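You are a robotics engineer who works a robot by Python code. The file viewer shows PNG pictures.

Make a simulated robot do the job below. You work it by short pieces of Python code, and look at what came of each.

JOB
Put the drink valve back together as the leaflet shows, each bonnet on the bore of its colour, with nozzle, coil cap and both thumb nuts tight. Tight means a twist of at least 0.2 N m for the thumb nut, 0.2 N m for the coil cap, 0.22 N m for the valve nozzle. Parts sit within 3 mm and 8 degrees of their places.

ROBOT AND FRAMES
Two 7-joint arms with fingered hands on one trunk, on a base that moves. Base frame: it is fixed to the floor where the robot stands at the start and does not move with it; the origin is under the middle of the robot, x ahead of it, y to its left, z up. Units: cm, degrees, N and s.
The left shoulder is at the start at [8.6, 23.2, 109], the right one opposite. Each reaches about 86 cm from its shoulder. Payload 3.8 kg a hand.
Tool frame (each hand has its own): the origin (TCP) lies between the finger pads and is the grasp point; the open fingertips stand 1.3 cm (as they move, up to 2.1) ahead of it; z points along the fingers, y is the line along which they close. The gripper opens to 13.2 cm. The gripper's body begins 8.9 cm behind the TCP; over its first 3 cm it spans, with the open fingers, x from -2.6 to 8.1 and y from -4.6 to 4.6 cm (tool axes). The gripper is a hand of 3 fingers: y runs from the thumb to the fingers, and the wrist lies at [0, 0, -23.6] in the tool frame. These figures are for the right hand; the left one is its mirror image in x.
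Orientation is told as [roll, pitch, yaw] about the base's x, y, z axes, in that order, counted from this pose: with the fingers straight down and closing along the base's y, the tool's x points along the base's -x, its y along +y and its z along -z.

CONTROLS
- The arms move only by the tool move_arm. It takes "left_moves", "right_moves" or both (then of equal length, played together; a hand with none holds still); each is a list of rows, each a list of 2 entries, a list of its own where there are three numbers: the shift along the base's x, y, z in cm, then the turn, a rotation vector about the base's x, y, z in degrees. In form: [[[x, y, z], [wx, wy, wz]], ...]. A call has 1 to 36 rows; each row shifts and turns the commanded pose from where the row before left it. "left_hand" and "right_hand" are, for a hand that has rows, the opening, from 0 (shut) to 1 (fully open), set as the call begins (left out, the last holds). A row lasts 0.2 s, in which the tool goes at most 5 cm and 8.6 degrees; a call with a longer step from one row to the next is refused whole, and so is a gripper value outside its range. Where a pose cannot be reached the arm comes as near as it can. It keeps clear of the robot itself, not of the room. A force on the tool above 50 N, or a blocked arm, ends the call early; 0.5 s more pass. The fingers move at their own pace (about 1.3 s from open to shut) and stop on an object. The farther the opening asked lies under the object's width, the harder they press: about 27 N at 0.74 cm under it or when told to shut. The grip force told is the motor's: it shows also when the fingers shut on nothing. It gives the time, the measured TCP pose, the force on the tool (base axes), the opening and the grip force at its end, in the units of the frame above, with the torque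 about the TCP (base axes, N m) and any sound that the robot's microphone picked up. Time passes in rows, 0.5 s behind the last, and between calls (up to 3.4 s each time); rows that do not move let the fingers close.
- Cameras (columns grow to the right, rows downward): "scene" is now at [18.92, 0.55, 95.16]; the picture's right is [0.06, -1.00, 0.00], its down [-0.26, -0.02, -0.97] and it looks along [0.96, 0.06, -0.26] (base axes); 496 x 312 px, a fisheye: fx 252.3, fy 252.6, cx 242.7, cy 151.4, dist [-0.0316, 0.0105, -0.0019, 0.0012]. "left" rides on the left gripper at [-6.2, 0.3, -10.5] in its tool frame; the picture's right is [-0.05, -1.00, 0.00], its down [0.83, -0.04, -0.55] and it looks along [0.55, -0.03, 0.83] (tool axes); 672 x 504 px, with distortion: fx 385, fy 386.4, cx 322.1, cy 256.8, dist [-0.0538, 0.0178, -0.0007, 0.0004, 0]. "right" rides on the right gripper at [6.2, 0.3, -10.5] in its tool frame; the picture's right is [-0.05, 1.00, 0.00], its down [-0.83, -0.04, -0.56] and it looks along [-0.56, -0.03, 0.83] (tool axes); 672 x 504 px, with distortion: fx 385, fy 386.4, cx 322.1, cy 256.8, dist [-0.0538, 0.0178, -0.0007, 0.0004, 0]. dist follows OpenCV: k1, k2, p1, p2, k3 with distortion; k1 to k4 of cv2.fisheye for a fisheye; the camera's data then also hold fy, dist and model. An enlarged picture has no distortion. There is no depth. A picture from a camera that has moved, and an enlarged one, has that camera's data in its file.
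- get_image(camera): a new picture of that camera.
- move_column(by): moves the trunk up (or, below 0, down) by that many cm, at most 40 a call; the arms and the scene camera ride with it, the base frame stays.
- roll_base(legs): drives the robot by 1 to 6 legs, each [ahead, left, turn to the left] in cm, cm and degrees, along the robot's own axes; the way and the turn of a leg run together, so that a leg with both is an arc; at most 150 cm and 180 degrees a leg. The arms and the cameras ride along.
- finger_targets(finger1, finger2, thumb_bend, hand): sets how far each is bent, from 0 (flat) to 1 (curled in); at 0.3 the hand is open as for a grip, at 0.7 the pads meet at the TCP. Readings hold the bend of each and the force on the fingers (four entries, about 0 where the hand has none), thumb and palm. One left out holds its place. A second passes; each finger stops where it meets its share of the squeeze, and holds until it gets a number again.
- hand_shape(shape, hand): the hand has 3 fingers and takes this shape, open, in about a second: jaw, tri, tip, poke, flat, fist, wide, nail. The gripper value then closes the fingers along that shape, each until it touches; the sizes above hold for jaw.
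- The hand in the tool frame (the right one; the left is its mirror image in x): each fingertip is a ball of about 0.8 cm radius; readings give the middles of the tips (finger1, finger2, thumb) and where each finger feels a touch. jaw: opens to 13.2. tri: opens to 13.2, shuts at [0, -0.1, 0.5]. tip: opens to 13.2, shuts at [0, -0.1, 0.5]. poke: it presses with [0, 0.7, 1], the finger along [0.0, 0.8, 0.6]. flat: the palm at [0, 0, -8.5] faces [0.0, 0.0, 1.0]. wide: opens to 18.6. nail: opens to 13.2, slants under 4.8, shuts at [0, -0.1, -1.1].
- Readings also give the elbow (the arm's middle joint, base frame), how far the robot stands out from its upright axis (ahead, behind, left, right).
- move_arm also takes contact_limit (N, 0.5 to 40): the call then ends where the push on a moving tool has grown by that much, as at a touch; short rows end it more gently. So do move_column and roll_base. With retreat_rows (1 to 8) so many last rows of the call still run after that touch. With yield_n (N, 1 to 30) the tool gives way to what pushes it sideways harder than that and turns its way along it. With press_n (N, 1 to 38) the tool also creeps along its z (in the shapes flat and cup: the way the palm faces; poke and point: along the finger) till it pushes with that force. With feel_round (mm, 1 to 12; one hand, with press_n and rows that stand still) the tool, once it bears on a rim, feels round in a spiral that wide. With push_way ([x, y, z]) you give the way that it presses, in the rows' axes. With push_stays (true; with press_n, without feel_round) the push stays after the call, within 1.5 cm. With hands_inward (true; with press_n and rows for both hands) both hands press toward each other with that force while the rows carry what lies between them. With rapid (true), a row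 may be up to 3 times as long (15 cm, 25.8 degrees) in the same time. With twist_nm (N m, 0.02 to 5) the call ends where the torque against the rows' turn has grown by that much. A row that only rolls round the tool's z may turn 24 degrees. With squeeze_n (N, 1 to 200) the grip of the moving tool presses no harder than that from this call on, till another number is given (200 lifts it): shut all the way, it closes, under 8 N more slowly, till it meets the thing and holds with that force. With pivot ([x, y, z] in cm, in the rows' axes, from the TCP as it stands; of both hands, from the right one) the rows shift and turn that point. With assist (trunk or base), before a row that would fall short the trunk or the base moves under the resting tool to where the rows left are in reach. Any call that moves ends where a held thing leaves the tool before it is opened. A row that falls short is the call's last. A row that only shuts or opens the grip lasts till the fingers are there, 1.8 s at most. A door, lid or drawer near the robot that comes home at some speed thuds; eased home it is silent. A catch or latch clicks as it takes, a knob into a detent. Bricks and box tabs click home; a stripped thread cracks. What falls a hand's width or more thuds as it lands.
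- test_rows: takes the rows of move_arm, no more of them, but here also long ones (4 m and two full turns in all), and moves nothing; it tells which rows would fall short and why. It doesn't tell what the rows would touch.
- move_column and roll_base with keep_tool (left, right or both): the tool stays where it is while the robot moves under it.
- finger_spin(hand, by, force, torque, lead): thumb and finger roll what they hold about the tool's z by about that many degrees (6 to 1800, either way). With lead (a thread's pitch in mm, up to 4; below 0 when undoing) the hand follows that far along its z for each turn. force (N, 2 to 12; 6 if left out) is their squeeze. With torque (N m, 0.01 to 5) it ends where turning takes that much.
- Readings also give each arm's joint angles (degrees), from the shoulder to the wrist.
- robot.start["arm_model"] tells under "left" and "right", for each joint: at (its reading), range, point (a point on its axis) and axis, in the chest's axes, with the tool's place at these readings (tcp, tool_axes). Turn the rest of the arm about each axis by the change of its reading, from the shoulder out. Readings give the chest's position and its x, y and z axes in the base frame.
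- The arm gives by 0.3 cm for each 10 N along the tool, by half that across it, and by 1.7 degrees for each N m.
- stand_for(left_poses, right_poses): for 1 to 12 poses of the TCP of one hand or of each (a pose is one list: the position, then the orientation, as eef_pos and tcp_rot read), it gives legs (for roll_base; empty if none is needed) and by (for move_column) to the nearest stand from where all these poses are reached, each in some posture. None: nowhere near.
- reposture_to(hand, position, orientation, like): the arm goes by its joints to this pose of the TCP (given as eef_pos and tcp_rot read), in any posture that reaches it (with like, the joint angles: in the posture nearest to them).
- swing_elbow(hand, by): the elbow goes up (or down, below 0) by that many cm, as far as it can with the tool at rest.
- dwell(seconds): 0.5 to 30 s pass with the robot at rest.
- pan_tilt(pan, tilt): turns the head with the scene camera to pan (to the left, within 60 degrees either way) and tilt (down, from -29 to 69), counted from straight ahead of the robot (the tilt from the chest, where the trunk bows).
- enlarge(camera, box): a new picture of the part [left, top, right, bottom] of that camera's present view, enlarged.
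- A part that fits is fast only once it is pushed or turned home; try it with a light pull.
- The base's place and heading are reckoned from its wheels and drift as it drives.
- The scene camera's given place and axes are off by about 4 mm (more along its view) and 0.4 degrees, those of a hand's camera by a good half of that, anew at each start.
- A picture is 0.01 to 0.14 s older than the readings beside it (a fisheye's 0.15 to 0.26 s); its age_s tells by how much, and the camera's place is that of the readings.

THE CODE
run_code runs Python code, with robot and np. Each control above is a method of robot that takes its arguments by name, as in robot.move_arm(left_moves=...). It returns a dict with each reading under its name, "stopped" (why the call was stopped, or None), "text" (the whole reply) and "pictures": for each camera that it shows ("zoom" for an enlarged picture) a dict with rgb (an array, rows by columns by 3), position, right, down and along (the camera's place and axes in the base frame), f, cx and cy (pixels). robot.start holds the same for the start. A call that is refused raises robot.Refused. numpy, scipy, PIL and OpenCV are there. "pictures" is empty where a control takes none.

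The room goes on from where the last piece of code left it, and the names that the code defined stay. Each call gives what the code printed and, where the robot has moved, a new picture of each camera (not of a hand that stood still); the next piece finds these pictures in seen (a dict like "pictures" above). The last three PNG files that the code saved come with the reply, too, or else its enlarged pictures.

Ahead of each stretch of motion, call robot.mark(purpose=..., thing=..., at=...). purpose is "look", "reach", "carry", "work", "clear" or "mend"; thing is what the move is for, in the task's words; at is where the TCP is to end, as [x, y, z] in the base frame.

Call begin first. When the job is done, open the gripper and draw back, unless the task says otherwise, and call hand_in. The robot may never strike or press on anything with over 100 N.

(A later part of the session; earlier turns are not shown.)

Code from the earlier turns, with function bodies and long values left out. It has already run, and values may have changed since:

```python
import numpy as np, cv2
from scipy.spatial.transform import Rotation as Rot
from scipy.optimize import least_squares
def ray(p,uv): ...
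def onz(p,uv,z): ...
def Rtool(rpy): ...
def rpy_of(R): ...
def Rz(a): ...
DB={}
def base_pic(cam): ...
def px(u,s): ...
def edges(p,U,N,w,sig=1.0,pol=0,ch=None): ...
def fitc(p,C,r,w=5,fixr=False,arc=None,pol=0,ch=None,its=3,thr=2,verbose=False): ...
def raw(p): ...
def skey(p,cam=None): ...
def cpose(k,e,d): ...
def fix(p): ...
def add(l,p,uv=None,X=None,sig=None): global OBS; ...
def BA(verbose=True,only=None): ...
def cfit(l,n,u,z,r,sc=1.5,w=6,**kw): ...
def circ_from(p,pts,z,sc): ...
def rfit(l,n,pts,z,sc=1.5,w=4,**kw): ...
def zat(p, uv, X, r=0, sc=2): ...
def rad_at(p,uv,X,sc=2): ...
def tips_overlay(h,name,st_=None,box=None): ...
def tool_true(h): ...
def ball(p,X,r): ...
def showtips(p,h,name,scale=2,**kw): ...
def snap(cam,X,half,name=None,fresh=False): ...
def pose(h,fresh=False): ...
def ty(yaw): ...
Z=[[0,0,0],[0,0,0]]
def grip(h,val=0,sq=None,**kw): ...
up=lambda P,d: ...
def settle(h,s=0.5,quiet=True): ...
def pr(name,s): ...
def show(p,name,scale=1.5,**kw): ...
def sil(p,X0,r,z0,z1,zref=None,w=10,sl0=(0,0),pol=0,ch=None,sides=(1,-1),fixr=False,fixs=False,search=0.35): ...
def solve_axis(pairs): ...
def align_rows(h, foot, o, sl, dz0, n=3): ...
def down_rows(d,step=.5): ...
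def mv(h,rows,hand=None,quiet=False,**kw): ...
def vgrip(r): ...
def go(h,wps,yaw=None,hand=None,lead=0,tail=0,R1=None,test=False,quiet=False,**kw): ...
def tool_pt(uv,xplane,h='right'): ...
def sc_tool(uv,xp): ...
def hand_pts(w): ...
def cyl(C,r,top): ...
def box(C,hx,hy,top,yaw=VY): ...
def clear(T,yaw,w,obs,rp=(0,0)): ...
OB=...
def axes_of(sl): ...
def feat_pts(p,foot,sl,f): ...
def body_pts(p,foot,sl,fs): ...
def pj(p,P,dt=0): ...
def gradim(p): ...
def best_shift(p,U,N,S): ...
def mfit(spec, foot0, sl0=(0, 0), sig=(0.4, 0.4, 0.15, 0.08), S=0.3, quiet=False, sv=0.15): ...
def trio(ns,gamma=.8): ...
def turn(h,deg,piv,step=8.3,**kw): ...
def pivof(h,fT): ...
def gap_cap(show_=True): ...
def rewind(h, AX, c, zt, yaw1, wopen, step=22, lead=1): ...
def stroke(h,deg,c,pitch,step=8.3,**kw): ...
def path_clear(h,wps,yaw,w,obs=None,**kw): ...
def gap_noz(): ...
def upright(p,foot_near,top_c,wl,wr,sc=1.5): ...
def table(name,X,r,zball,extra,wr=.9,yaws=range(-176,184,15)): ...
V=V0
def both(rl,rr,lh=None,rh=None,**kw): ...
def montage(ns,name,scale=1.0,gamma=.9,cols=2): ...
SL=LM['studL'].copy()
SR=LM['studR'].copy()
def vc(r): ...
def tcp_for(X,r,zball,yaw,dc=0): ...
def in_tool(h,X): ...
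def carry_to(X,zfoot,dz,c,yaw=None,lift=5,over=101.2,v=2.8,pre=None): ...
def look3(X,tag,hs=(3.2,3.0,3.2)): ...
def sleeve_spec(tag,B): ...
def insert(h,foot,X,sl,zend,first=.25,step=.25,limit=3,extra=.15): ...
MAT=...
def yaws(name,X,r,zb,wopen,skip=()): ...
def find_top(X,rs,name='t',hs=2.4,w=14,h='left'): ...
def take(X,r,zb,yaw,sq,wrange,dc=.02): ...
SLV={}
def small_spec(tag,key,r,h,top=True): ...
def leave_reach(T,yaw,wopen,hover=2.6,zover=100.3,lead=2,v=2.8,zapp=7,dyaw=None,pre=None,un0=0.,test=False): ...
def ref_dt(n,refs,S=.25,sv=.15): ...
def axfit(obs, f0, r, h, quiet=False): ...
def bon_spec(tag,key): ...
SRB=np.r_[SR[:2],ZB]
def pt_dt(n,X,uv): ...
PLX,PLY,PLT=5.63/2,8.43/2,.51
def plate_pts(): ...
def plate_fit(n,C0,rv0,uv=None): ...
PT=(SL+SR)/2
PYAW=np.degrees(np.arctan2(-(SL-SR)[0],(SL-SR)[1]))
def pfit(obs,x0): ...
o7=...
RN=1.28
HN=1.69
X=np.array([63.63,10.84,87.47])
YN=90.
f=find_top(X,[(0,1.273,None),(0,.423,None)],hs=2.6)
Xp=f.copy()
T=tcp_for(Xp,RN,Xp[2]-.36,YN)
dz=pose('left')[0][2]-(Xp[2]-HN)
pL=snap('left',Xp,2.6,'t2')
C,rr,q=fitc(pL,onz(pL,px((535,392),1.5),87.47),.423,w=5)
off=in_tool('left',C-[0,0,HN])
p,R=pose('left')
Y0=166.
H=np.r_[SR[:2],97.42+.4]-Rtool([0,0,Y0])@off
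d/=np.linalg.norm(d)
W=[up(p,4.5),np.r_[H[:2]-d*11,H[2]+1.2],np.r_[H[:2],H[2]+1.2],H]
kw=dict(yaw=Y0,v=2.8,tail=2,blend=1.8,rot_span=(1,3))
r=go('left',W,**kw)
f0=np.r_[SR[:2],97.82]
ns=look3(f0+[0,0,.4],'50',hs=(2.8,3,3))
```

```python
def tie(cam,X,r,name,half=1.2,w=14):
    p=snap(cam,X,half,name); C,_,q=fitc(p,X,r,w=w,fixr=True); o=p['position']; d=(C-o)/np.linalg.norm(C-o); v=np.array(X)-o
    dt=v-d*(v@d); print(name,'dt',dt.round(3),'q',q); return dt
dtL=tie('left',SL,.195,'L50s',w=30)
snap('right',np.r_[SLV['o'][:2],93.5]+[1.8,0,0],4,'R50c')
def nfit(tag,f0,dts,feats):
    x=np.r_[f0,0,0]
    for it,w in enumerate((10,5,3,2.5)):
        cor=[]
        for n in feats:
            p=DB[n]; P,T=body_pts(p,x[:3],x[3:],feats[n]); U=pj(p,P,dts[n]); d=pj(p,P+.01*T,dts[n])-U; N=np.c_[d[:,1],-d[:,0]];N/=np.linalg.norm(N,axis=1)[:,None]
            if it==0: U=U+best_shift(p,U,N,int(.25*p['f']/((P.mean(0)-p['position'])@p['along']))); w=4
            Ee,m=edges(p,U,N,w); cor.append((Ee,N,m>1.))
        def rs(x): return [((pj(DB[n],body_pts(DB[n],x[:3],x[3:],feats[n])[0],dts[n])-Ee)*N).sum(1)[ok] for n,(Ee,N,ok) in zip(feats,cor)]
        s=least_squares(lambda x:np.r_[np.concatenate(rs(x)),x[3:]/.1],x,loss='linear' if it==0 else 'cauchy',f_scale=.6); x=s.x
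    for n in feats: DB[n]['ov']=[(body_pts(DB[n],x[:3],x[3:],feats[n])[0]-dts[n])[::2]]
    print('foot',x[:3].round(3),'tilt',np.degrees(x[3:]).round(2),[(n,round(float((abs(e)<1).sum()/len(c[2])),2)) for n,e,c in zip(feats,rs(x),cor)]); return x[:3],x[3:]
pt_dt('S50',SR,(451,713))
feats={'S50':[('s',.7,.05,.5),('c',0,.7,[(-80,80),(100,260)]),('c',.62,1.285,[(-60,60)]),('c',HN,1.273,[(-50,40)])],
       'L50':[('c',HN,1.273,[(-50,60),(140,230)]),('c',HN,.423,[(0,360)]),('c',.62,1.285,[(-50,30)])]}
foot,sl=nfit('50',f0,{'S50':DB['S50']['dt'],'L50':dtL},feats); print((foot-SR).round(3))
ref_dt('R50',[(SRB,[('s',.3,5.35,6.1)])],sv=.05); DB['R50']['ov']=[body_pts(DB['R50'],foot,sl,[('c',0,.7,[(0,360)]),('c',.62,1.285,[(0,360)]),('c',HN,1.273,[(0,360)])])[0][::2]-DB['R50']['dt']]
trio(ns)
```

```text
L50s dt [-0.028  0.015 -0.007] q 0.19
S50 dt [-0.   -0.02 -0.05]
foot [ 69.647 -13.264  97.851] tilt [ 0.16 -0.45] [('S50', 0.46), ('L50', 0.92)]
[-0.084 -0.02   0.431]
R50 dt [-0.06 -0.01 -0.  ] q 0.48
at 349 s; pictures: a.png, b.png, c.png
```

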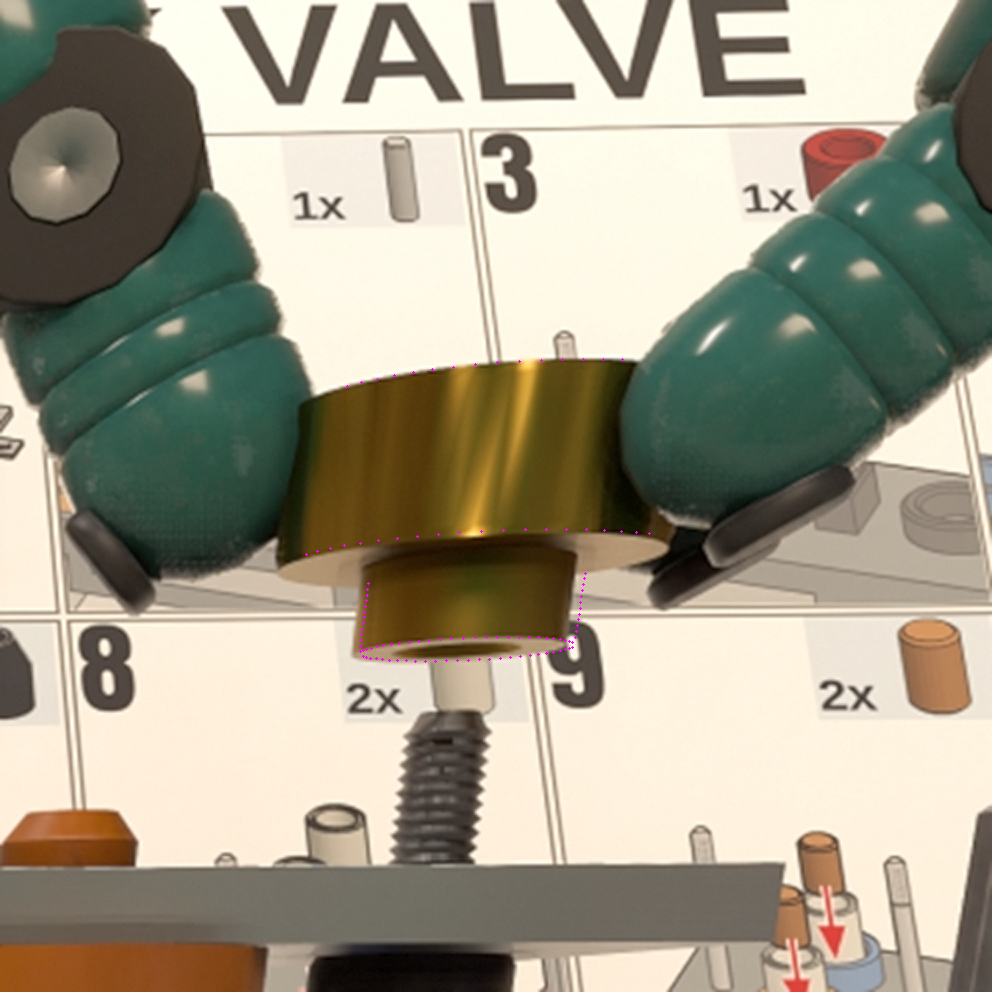

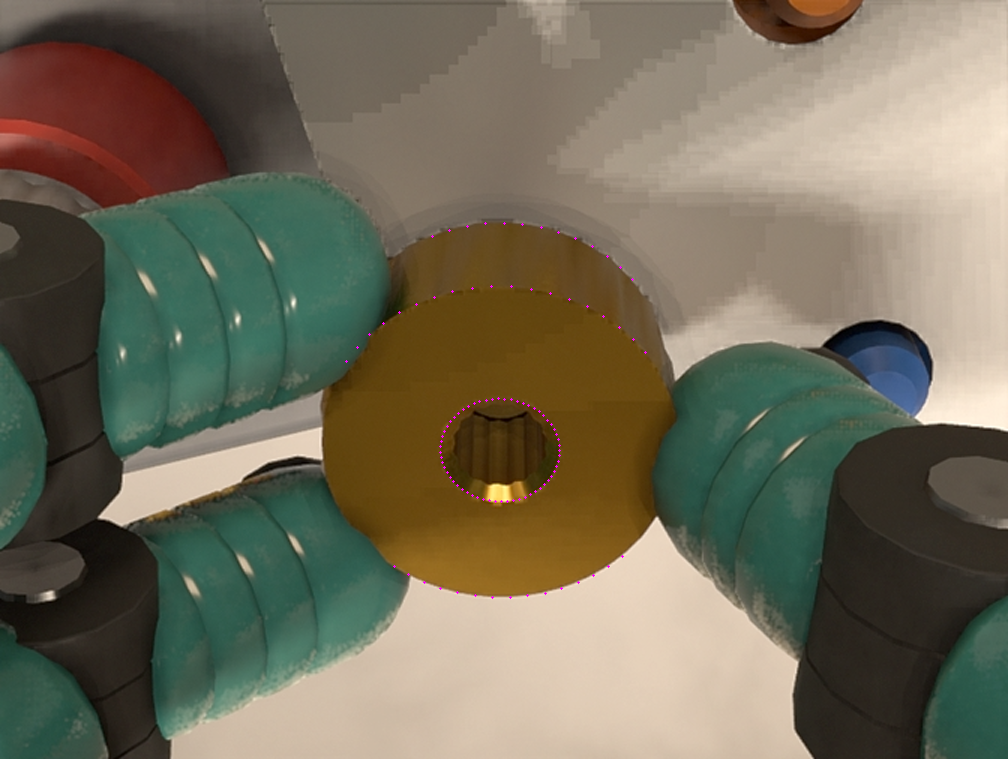

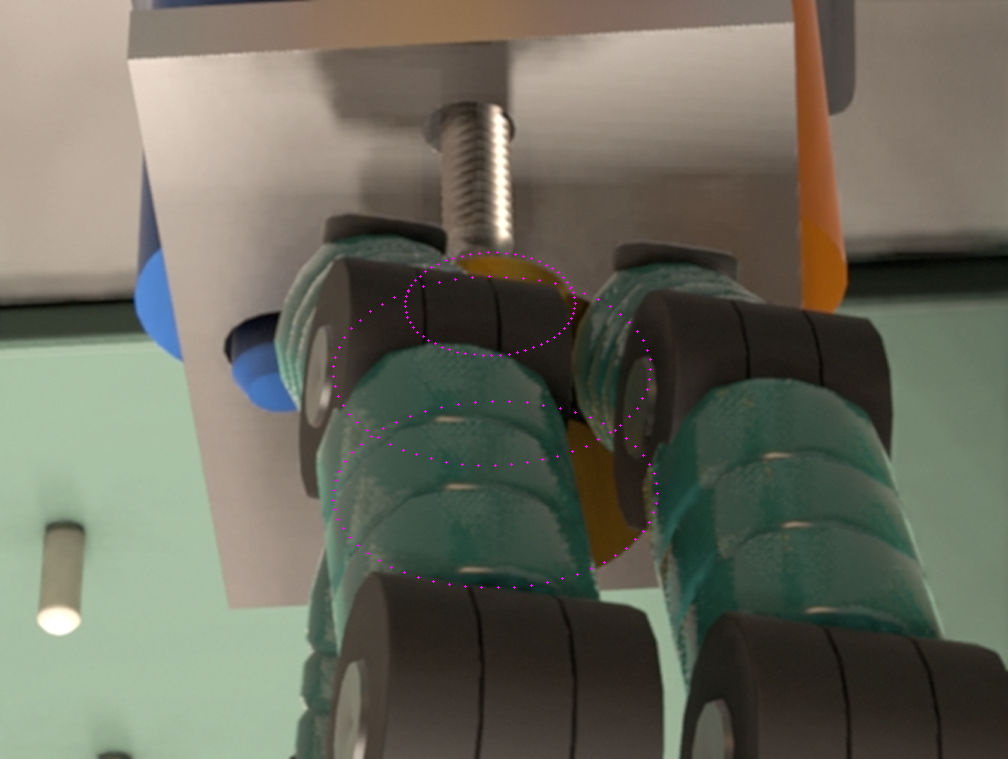

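```python
foot[1]+=.035
r=insert('left',foot,SR,sl*0,96.2,first=.15,step=.16,limit=2.5,extra=0)
base_pic('right')
ns=look3(np.r_[SR[:2],97.4],'51',hs=(2.8,3,3)); trio(ns)
```

```text
t=352.1 left [ 69.86 -13.22  98.33] [ -0.2  -0.1 166. ] F [0.0, -0.6, 0.1] T [0.02, 0.01, -0.01] w 1.93 g 6.1 ff [3.2, 3.1, 0.0, 0.0, 5.4, 0.0] | stop: stopped in row 12 (left hand): the force on the tool changed by as much as was asked; the commanded pose now lies on the row's line, as far along as the tool got 
sank 1.36 of 1.65
at 352 s; pictures: scene, left, a.png, b.png, c.png
```

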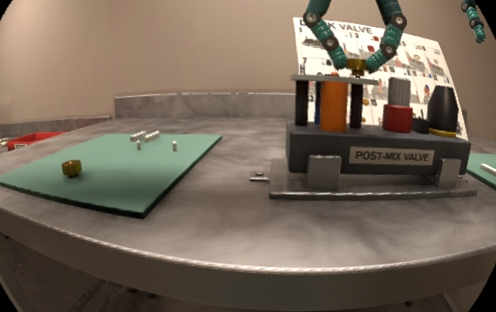

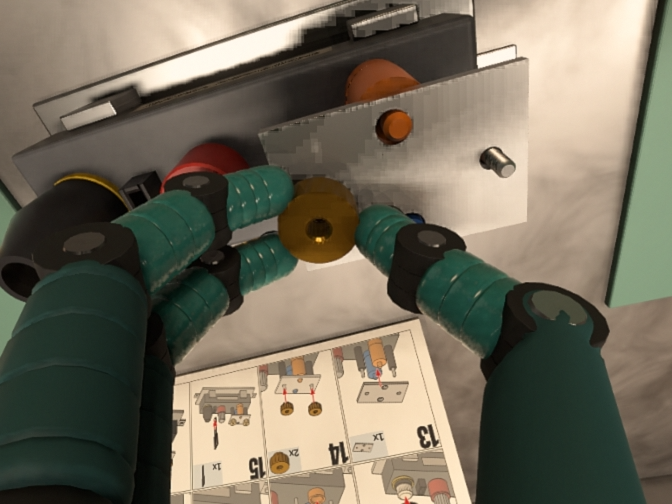

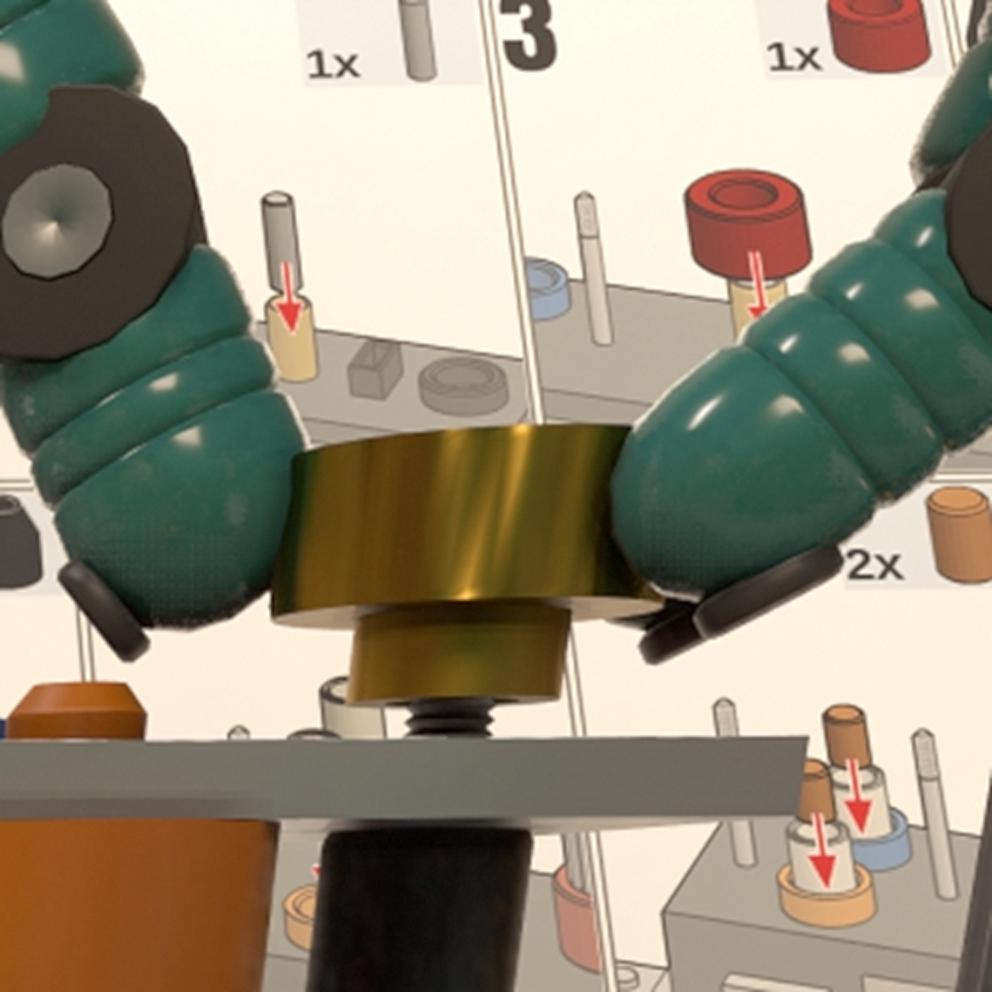

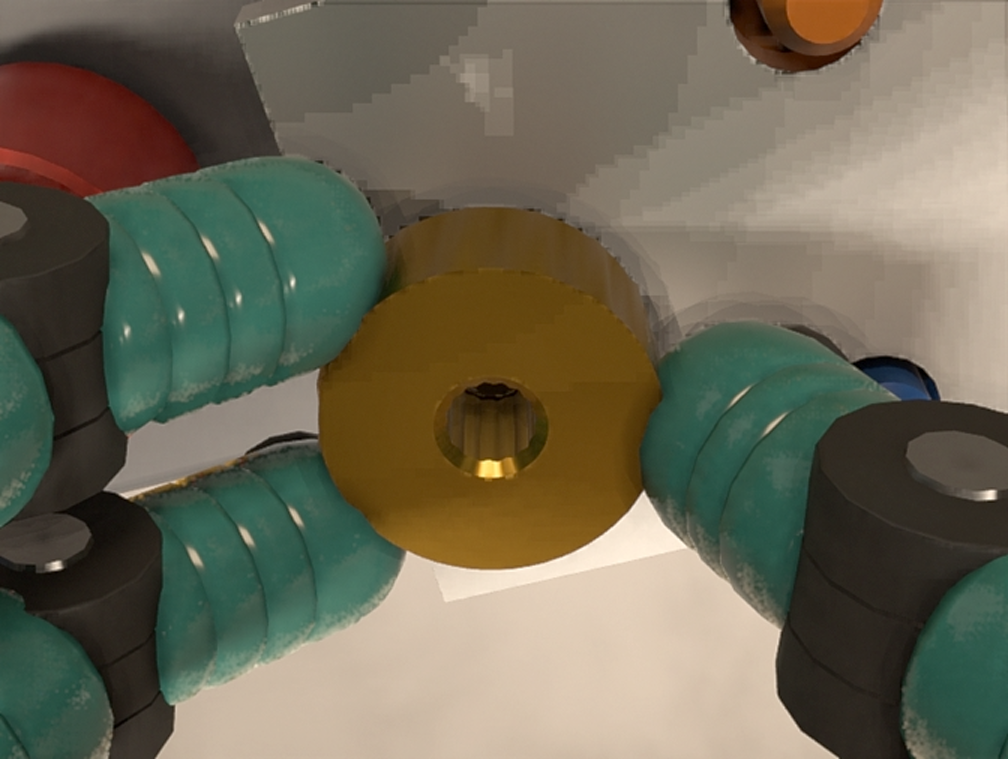

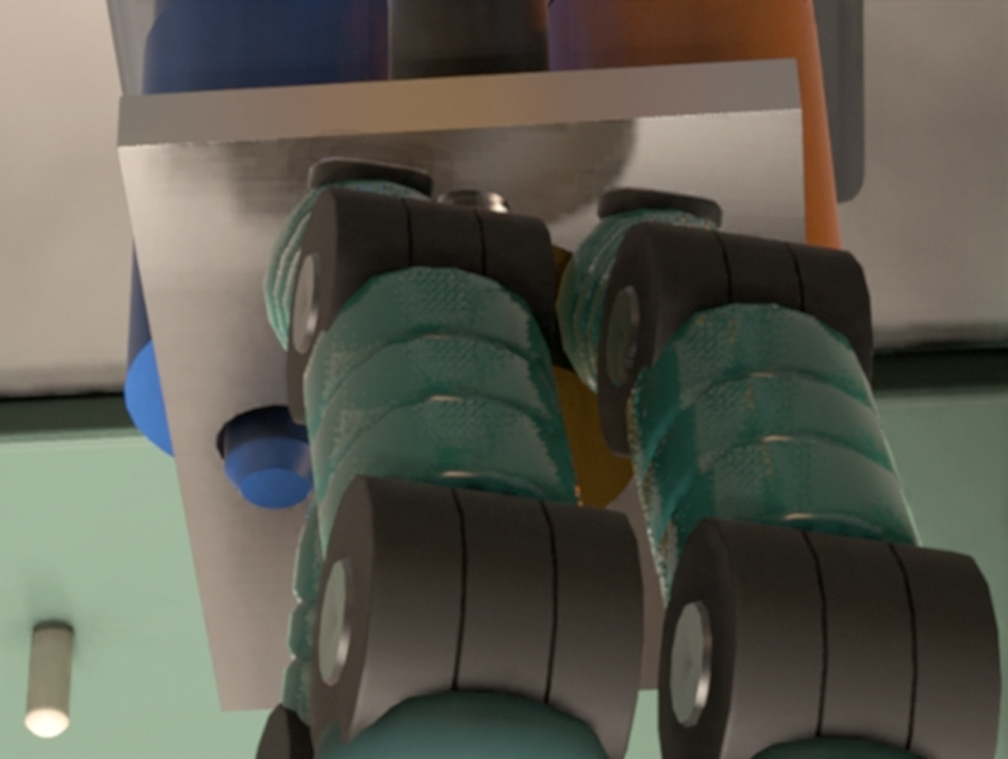

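```python
def arc_rows(p,AX,deg,dzs,step,ramp=2):
    # rows that swing the TCP about the upright axis AX by deg (counter-clockwise +); dzs(fraction) is the height gained
    n=int(np.ceil(abs(deg)/step+ramp)); t=np.arange(n)+.5; wv=np.minimum(1,np.minimum(t,n-t)/ramp) if ramp else np.ones(n)
    fr=np.r_[0,np.cumsum(wv)]/wv.sum(); v=np.r_[p[:2]-AX[:2],0]
    P=np.array([Rz(deg*a)@v+[0,0,dzs(a)] for a in fr])
    return [[(P[i+1]-P[i]).round(4).tolist(),[0,0,round(deg*(fr[i+1]-fr[i]),4)]] for i in range(n)]
def screw(AX,deg,pitch=.1,push=.0,step=16,**kw):
    p,R=pose('left')
    rows=arc_rows(p,AX,-deg,lambda a:-pitch*deg/360*a-push*min(1,a*8),step)
    if step>8.5: kw['rapid']=True
    r=mv('left',rows,**kw); print('  q7',r['left_joint angles'][6],'turned',round((rpy_of(R)[2]-rpy_of(pose('left')[1])[2])%360,1)); return r
p,R=pose('left')
print(robot.test_rows(left_moves=arc_rows(p,SR,-316,lambda a:0,16))['text'])
robot.mark(purpose='work',thing='screw the first thumb nut down',at=[69.73,-13.24,98.05])
r=screw(SR,316,push=.09,step=12,squeeze_n=8,twist_nm=.15)
base_pic('right')
ns=look3(np.r_[SR[:2],97.4],'52',hs=(2.8,3,3)); trio(ns)
```

```text
every row is in reach
left fingertips at the last pose, as now bent (base frame): [[69.7, -15.1, 97.9], [71.7, -13.7, 97.9], [68.9, -11.4, 98.0]]
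t=358.3 left [ 69.88 -13.11  98.35] [   0.    -0.1 -150. ] F [-1.6, -0.2, 0.7] T [-0.02, 0.03, 0.03] w 1.73 g 8.2 ff [4.2, 2.8, 0.1, 0.0, 7.7, 0.0] | stop: None 
  q7 -157.2 turned 316.0
at 358 s; pictures: scene, left, a.png, b.png, c.png
```

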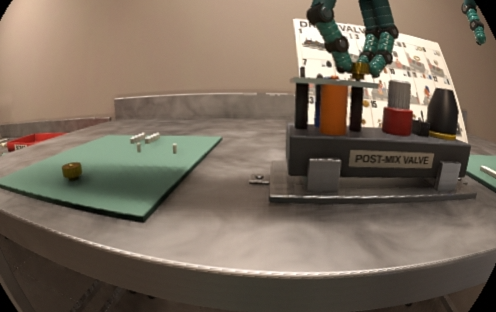

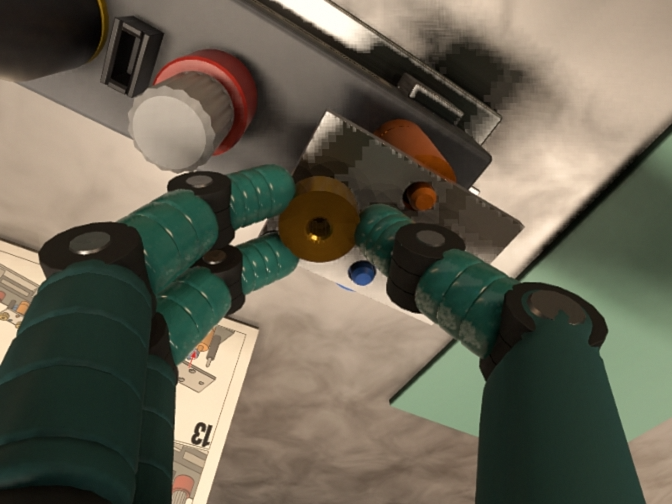

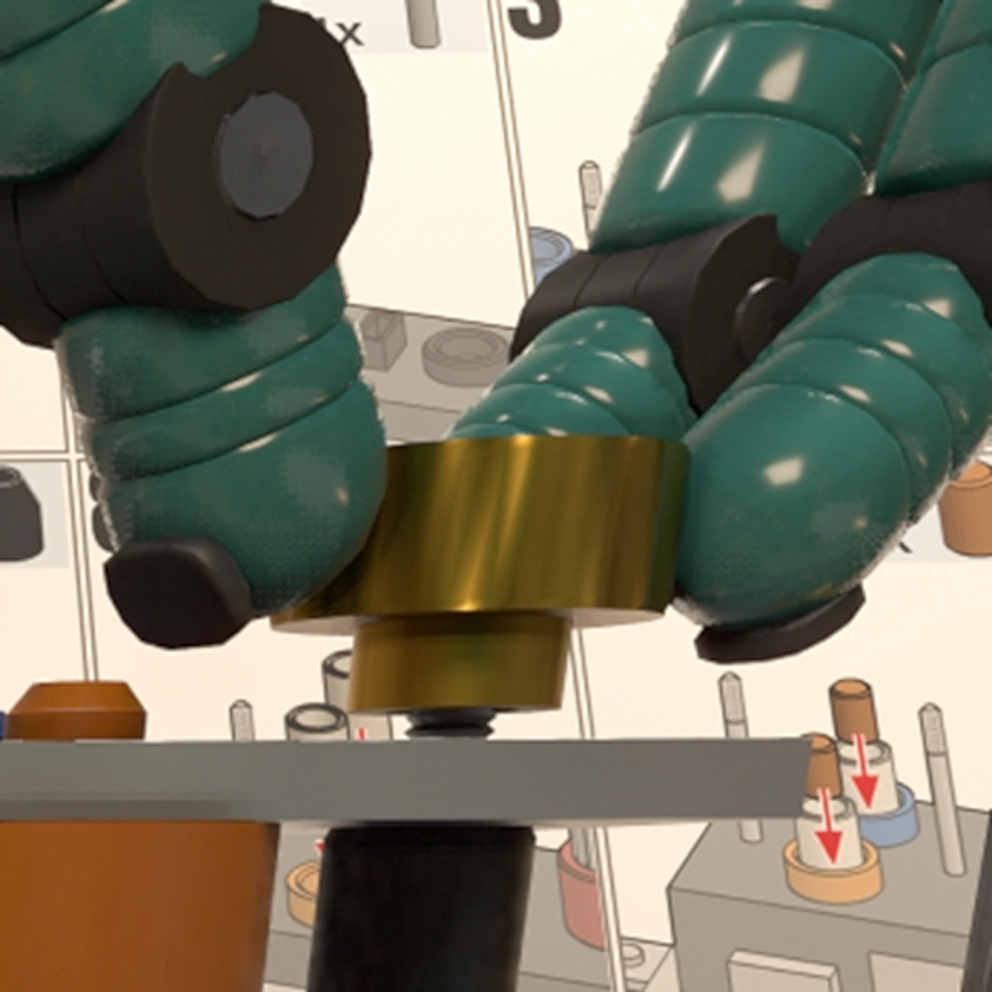

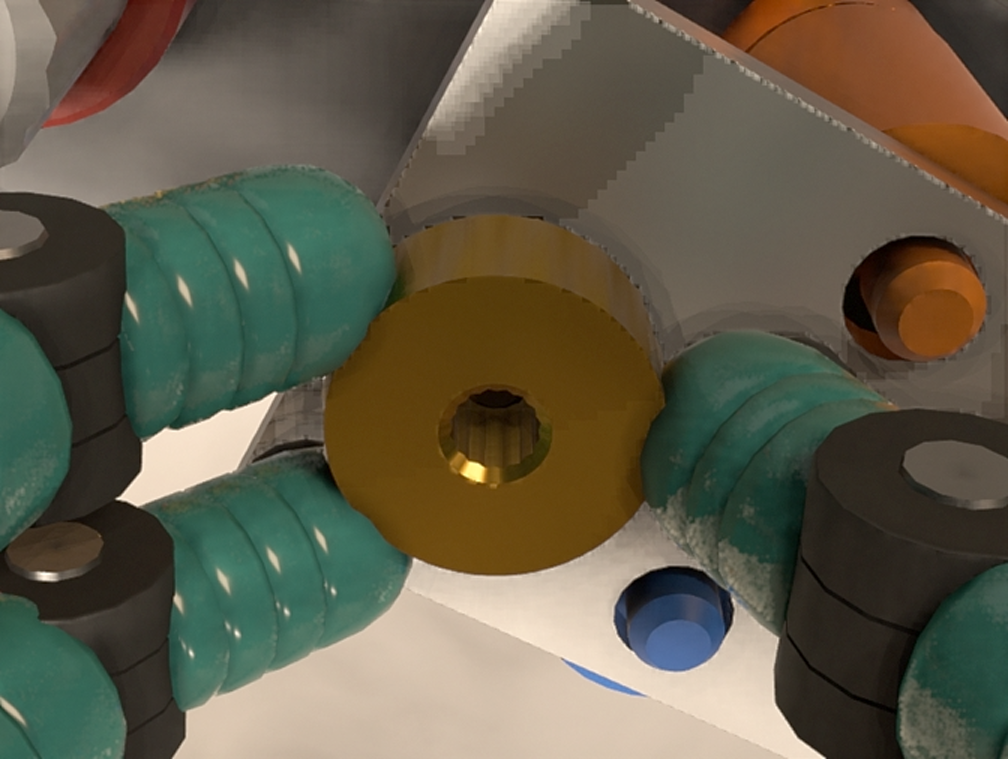

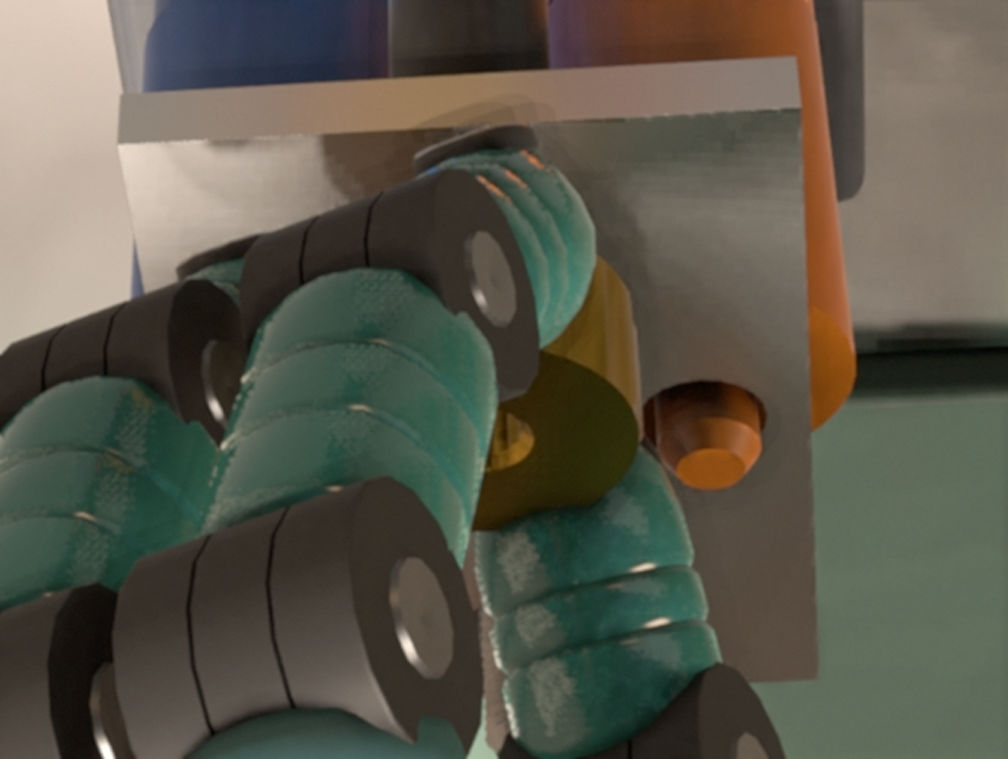

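```python
def regrip_screw(AX,deg,pitch=.1,push=.0,step=16,**kw):
    p,R=pose('left')
    rows=[Z]+arc_rows(p,AX,-deg,lambda a:-pitch*deg/360*a-push*min(1,a*8),step)
    if step>8.5: kw['rapid']=True
    r=mv('left',rows,hand=0,**kw); print('  q7',r['left_joint angles'][6],'turned',round((rpy_of(R)[2]-rpy_of(pose('left')[1])[2])%360,1)); return r
def back(AX,zt,yaw1,wopen=2.8,rise=0,c=.17,step=22):
    p,R=pose('left'); y0=rpy_of(R)[2]; dy=(yaw1-y0)%360
    t0=np.r_[AX[:2],0]-c*ty(y0); t0[2]=max(zt+rise,p[2]) if rise else zt
    rows=[Z,[(t0-p).tolist(),Rot.from_matrix(Rtool([0,0,y0])@R.T).as_rotvec(degrees=True).tolist()]]
    rows+=arc_rows(t0,AX,dy,lambda a:(zt-t0[2])*np.clip((a*dy-(dy-30))/30,0,1),step,ramp=1.5)
    r=mv('left',rows,hand=wopen/13.2,rapid=True); print('  q7',r['left_joint angles'][6]); return r
def gap(S_,tag):
    p=snap('scene',np.r_[S_[:2],96.9],1.8,'S'+tag); show(p,'a.png',2,gamma=.8)
r=back(SR,98.22,176)
assert not r['stopped']
r=regrip_screw(SR,332,push=.03,step=16,squeeze_n=8,twist_nm=.15)
gap(SR,'53')
```

```text
t=363.2 left [ 69.77 -13.07  98.2 ] [ -0.2   0.1 176.3] F [0.4, 0.3, 0.3] T [0.02, 0.01, 0.01] w 2.82 g 0.1 ff [0.0, 0.0, 0.0, 0.0, 0.0, 0.0] | stop: None 
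  q7 159.0
t=369.6 left [ 69.66 -13.14  98.15] [   0.    -0.2 -155.8] F [-0.1, 0.2, 0.3] T [0.02, 0.02, 0.0] w 1.68 g 8.4 ff [4.0, 4.4, 0.0, 0.1, 7.5, 0.0] | stop: None 
  q7 -162.6 turned 332.1
at 370 s; pictures: scene, left, a.png
```

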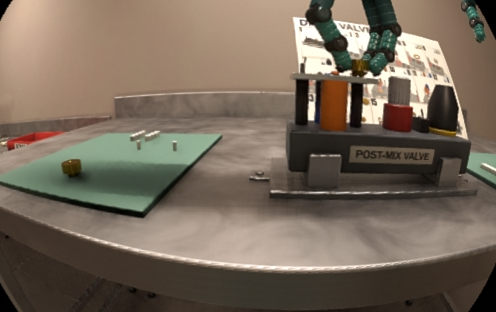

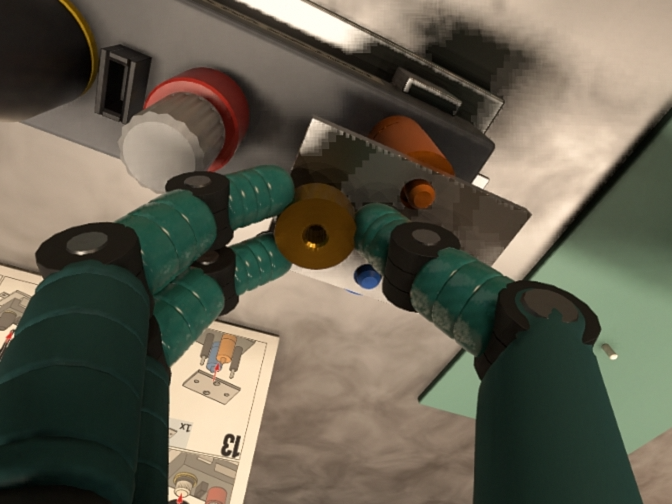

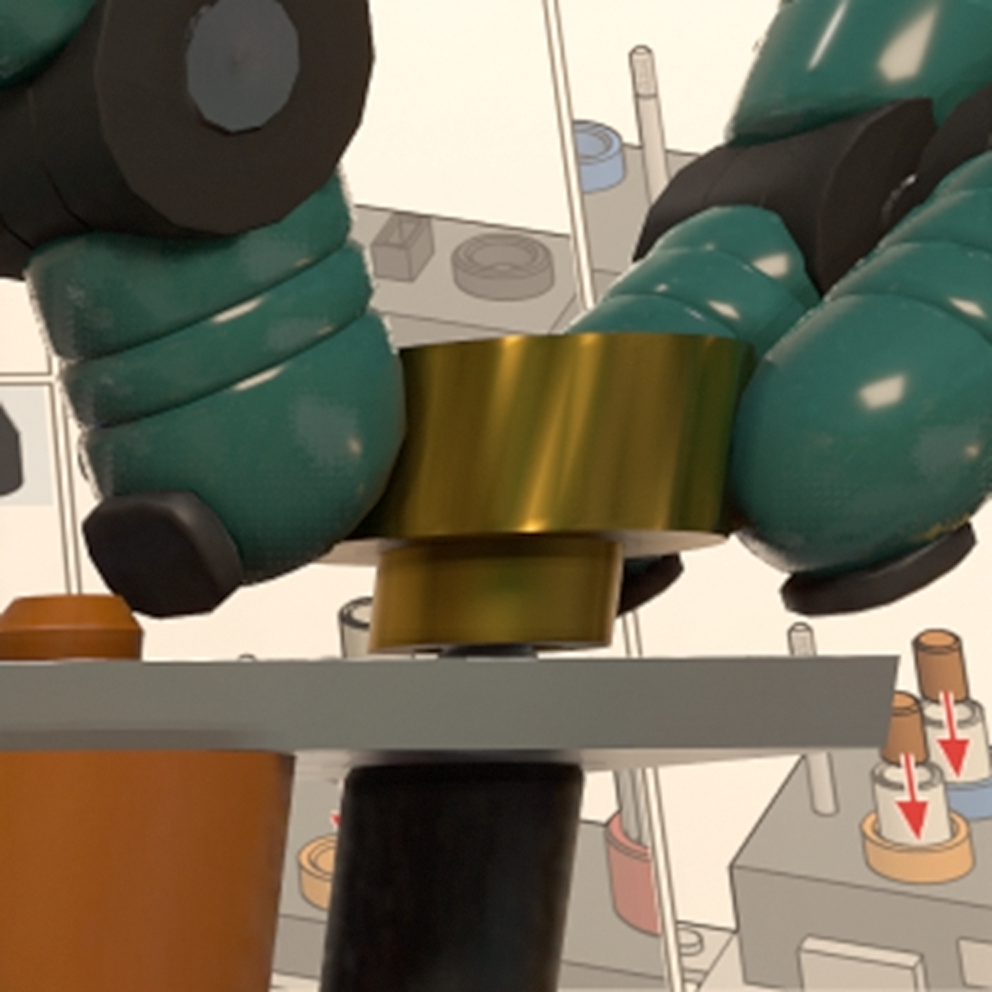

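```python
def gapz(n,S_,uv_knurl,uv_plate):
    p=DB[n]; zk=zat(p,uv_knurl,S_,1.285); o,d=ray(p,px(uv_plate,2)); nx=np.array([np.cos(np.radians(PYAW)),np.sin(np.radians(PYAW)),0]); t=((PT-nx*PLX-o)@nx)/(d@nx); zp=(o+t*d)[2]
    print(n,'cam z',p['position'][2].round(2),'knurl bottom',zk,'plate',zp.round(3),'gap',round(zk-.62-zp,3))
gapz('S51',SR,(460,601),(450,738)); gapz('S52',SR,(465,612),(450,741)); gapz('S53',SR,(500,534),(490,658))
```

```text
S51 cam z 95.04 knurl bottom 97.246 plate 96.264 gap 0.362
S52 cam z 95.35 knurl bottom 97.169 plate 96.265 gap 0.284
S53 cam z 94.93 knurl bottom 97.05 plate 96.249 gap 0.181
at 370 s; pictures: none, as the robot has not moved
```

```python
r=back(SR,98.17,178)
assert not r['stopped']
r=regrip_screw(SR,334,pitch=.11,push=.02,step=16,squeeze_n=8,twist_nm=.12)
gap(SR,'54')
```

```text
t=375.2 left [ 69.74 -12.99  98.15] [ -0.3   0.3 178. ] F [-0.4, -1.5, 0.0] T [0.01, 0.0, -0.03] w 2.64 g 0.1 ff [0.0, 0.1, 0.0, 0.1, 0.1, 0.0] | stop: None 
  q7 161.0
t=381.4 left [ 69.67 -13.03  98.  ] [   0.1    0.1 -156. ] F [0.2, -0.1, 0.6] T [-0.01, 0.0, 0.02] w 1.59 g 7.7 ff [4.3, 4.6, 0.0, 0.1, 7.6, 0.0] | stop: None 
  q7 -162.3 turned 334.0
at 381 s; pictures: scene, a.png
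```

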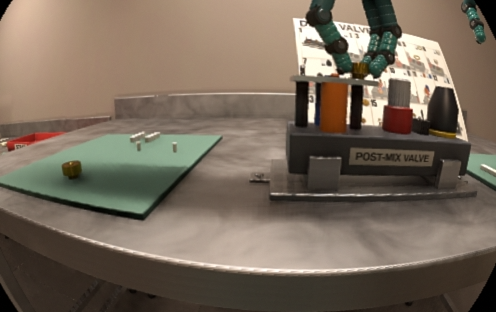

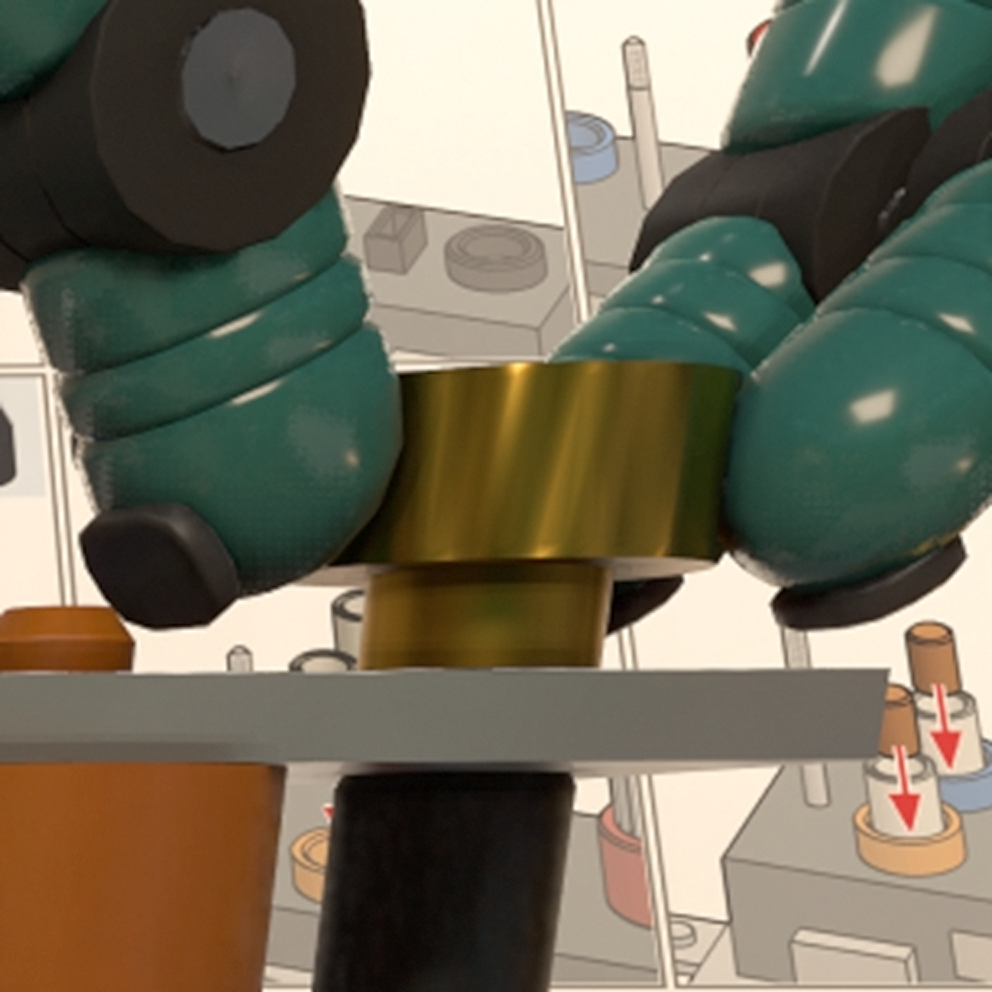

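```python
gapz('S54',SR,(495,562),(485,671))
r=back(SR,98.07,178,rise=.15)
assert not r['stopped']
r=regrip_screw(SR,270,pitch=.1,push=.0,step=8.3,squeeze_n=11,twist_nm=.1)
gap(SR,'55')
```

```text
S54 cam z 95.14 knurl bottom 96.954 plate 96.25 gap 0.084
t=387.2 left [ 69.66 -13.11  98.29] [ -0.1   0.3 178. ] F [-0.3, -0.8, 0.3] T [0.0, 0.01, -0.02] w 2.95 g 0.1 ff [0.0, 0.0, 0.1, 0.1, 0.0, 0.0] | stop: None 
  q7 161.2
t=395.1 left [ 69.62 -13.21  98.14] [ -0.2   0.1 -91.7] F [-0.1, -3.0, -0.5] T [0.0, -0.01, 0.03] w 1.8 g 10.8 ff [5.3, 5.9, 0.0, 0.1, 8.9, 0.1] | stop: None 
  q7 -99.0 turned 269.7
at 395 s; pictures: scene, left, a.png
```

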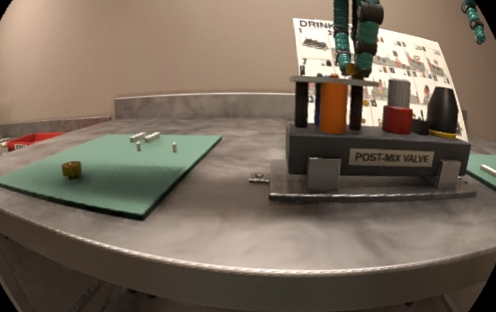

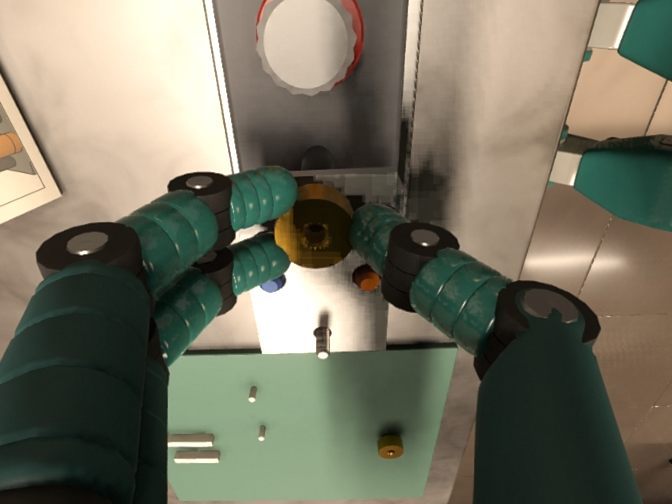

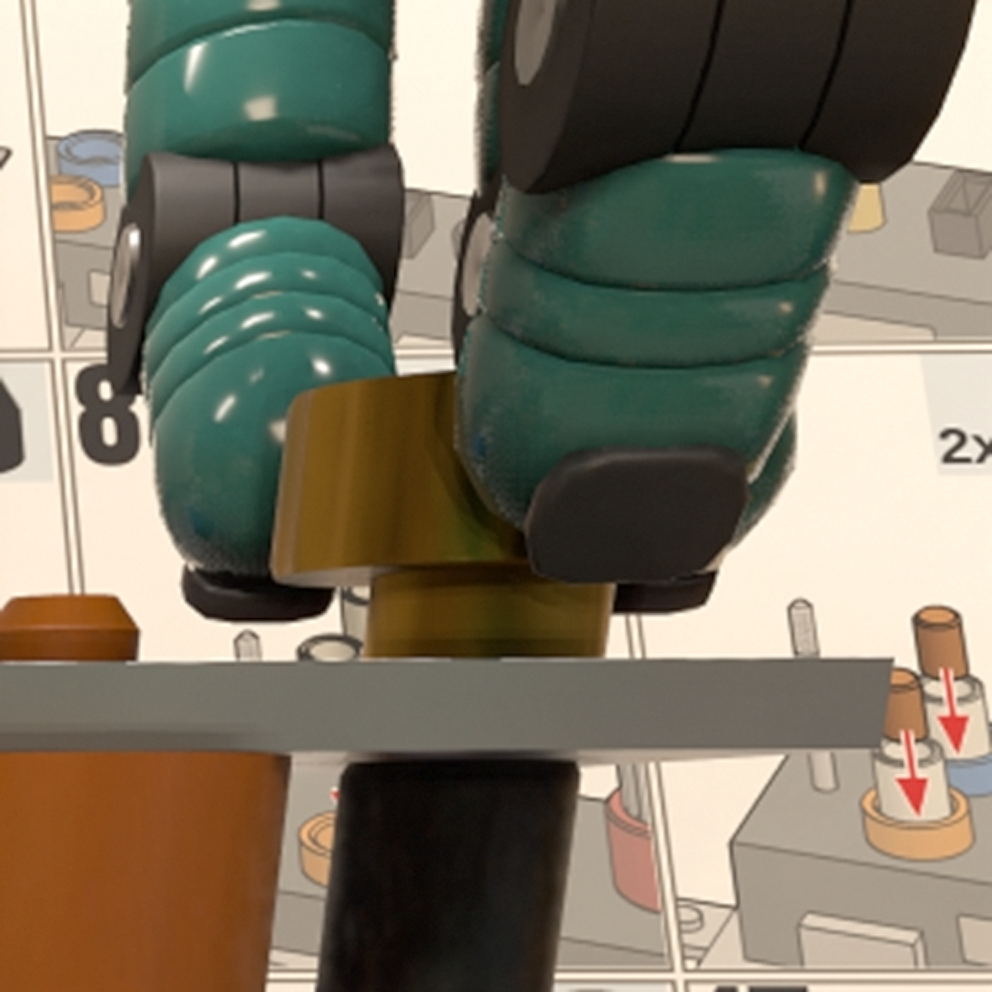

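```python
p,R=pose('left')
rows=[[[0,-.05,-.04],[0,0,0]]]+arc_rows(p+[0,-.05,0],SR,-68,lambda a:-.02*a,4.5,ramp=1)
r=mv('left',rows,squeeze_n=20,twist_nm=.25); print(r['left_joint angles'])
gap(SR,'56')
```

```text
t=399.1 left [ 69.46 -13.11  98.  ] [  -0.3    0.  -160. ] F [-3.7, 0.9, 0.4] T [-0.01, 0.01, 0.0] w 1.79 g 19.4 ff [10.1, 11.1, 0.0, 0.0, 20.1, 0.0] | stop: None 
[125.3, 29.4, -63.8, 86.9, -80.4, 103.3, -166.5]
at 399 s; pictures: scene, left, a.png
```

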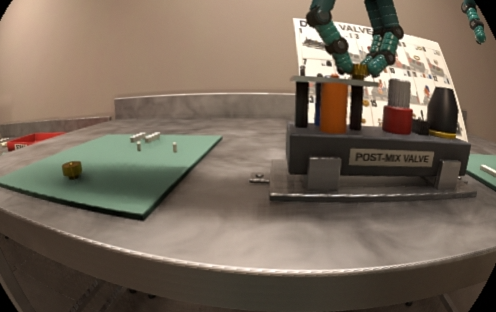

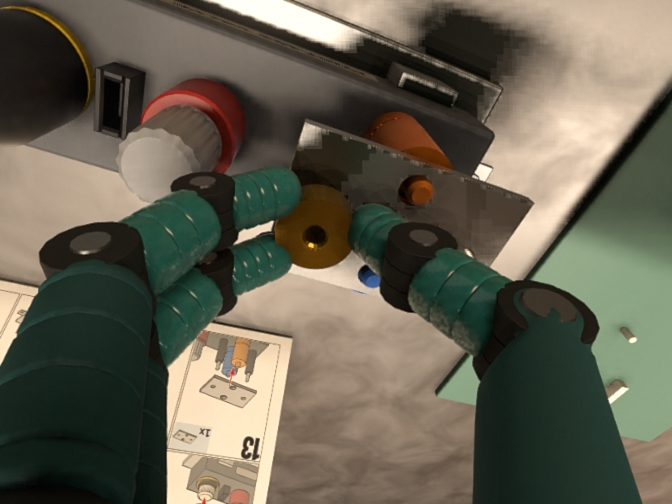

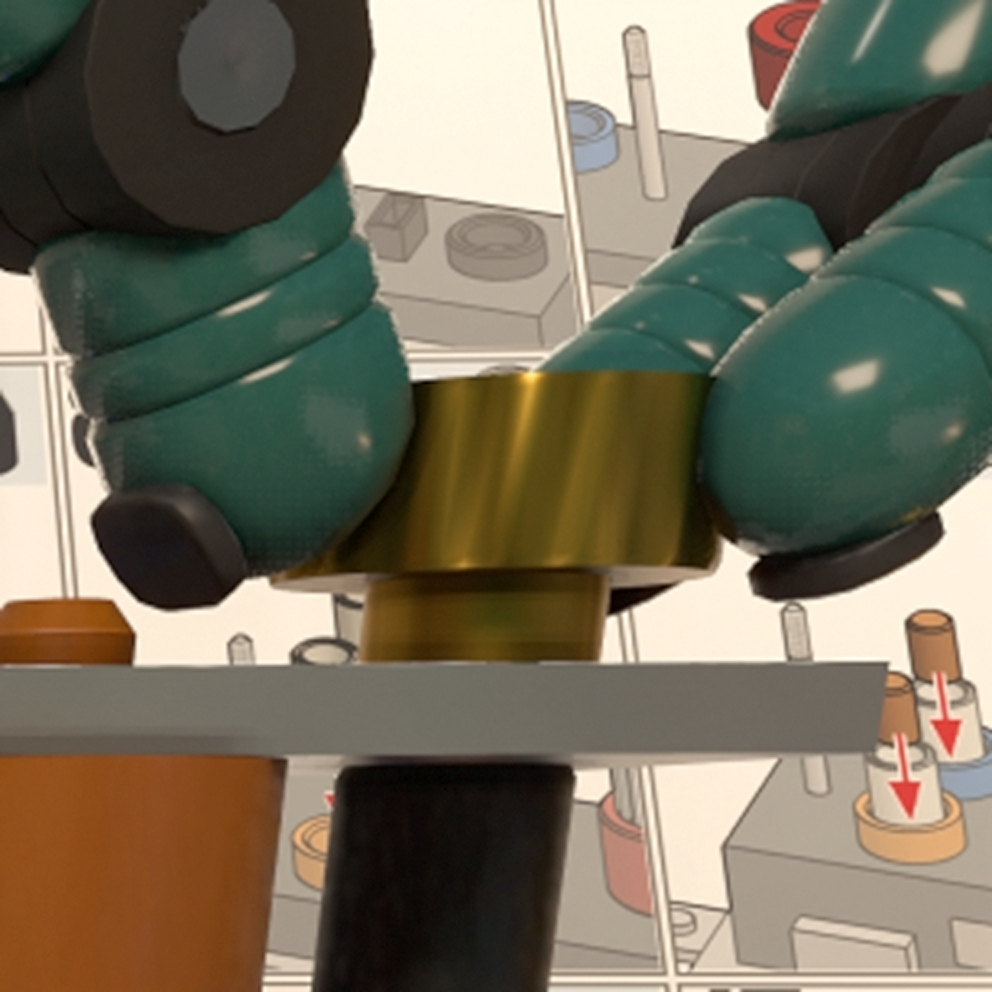

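```python
gapz('S56',SR,(490,571),(480,662))
r=back(SR,98.0,80,rise=.22)
assert not r['stopped']
r=regrip_screw(SR,190,pitch=.08,push=.0,step=6,squeeze_n=18,twist_nm=.15)
gap(SR,'57')
```

```text
S56 cam z 95.19 knurl bottom 96.862 plate 96.263 gap -0.021
t=403.6 left [ 70.08 -13.37  98.12] [-0.   0.2 80.2] F [0.4, 0.1, 0.3] T [0.0, 0.02, 0.0] w 2.76 g 0.1 ff [0.0, 0.0, 0.0, 0.0, 0.0, 0.0] | stop: None 
  q7 66.9
t=412.7 left [ 69.44 -13.09  98.05] [   0.3    0.1 -109.4] F [2.2, 0.6, 0.6] T [0.01, -0.01, 0.11] w 1.71 g 17.9 ff [9.1, 12.3, 0.0, 0.1, 14.1, 0.0] | stop: None 
  q7 -116.1 turned 189.6
at 413 s; pictures: scene, left, a.png
```

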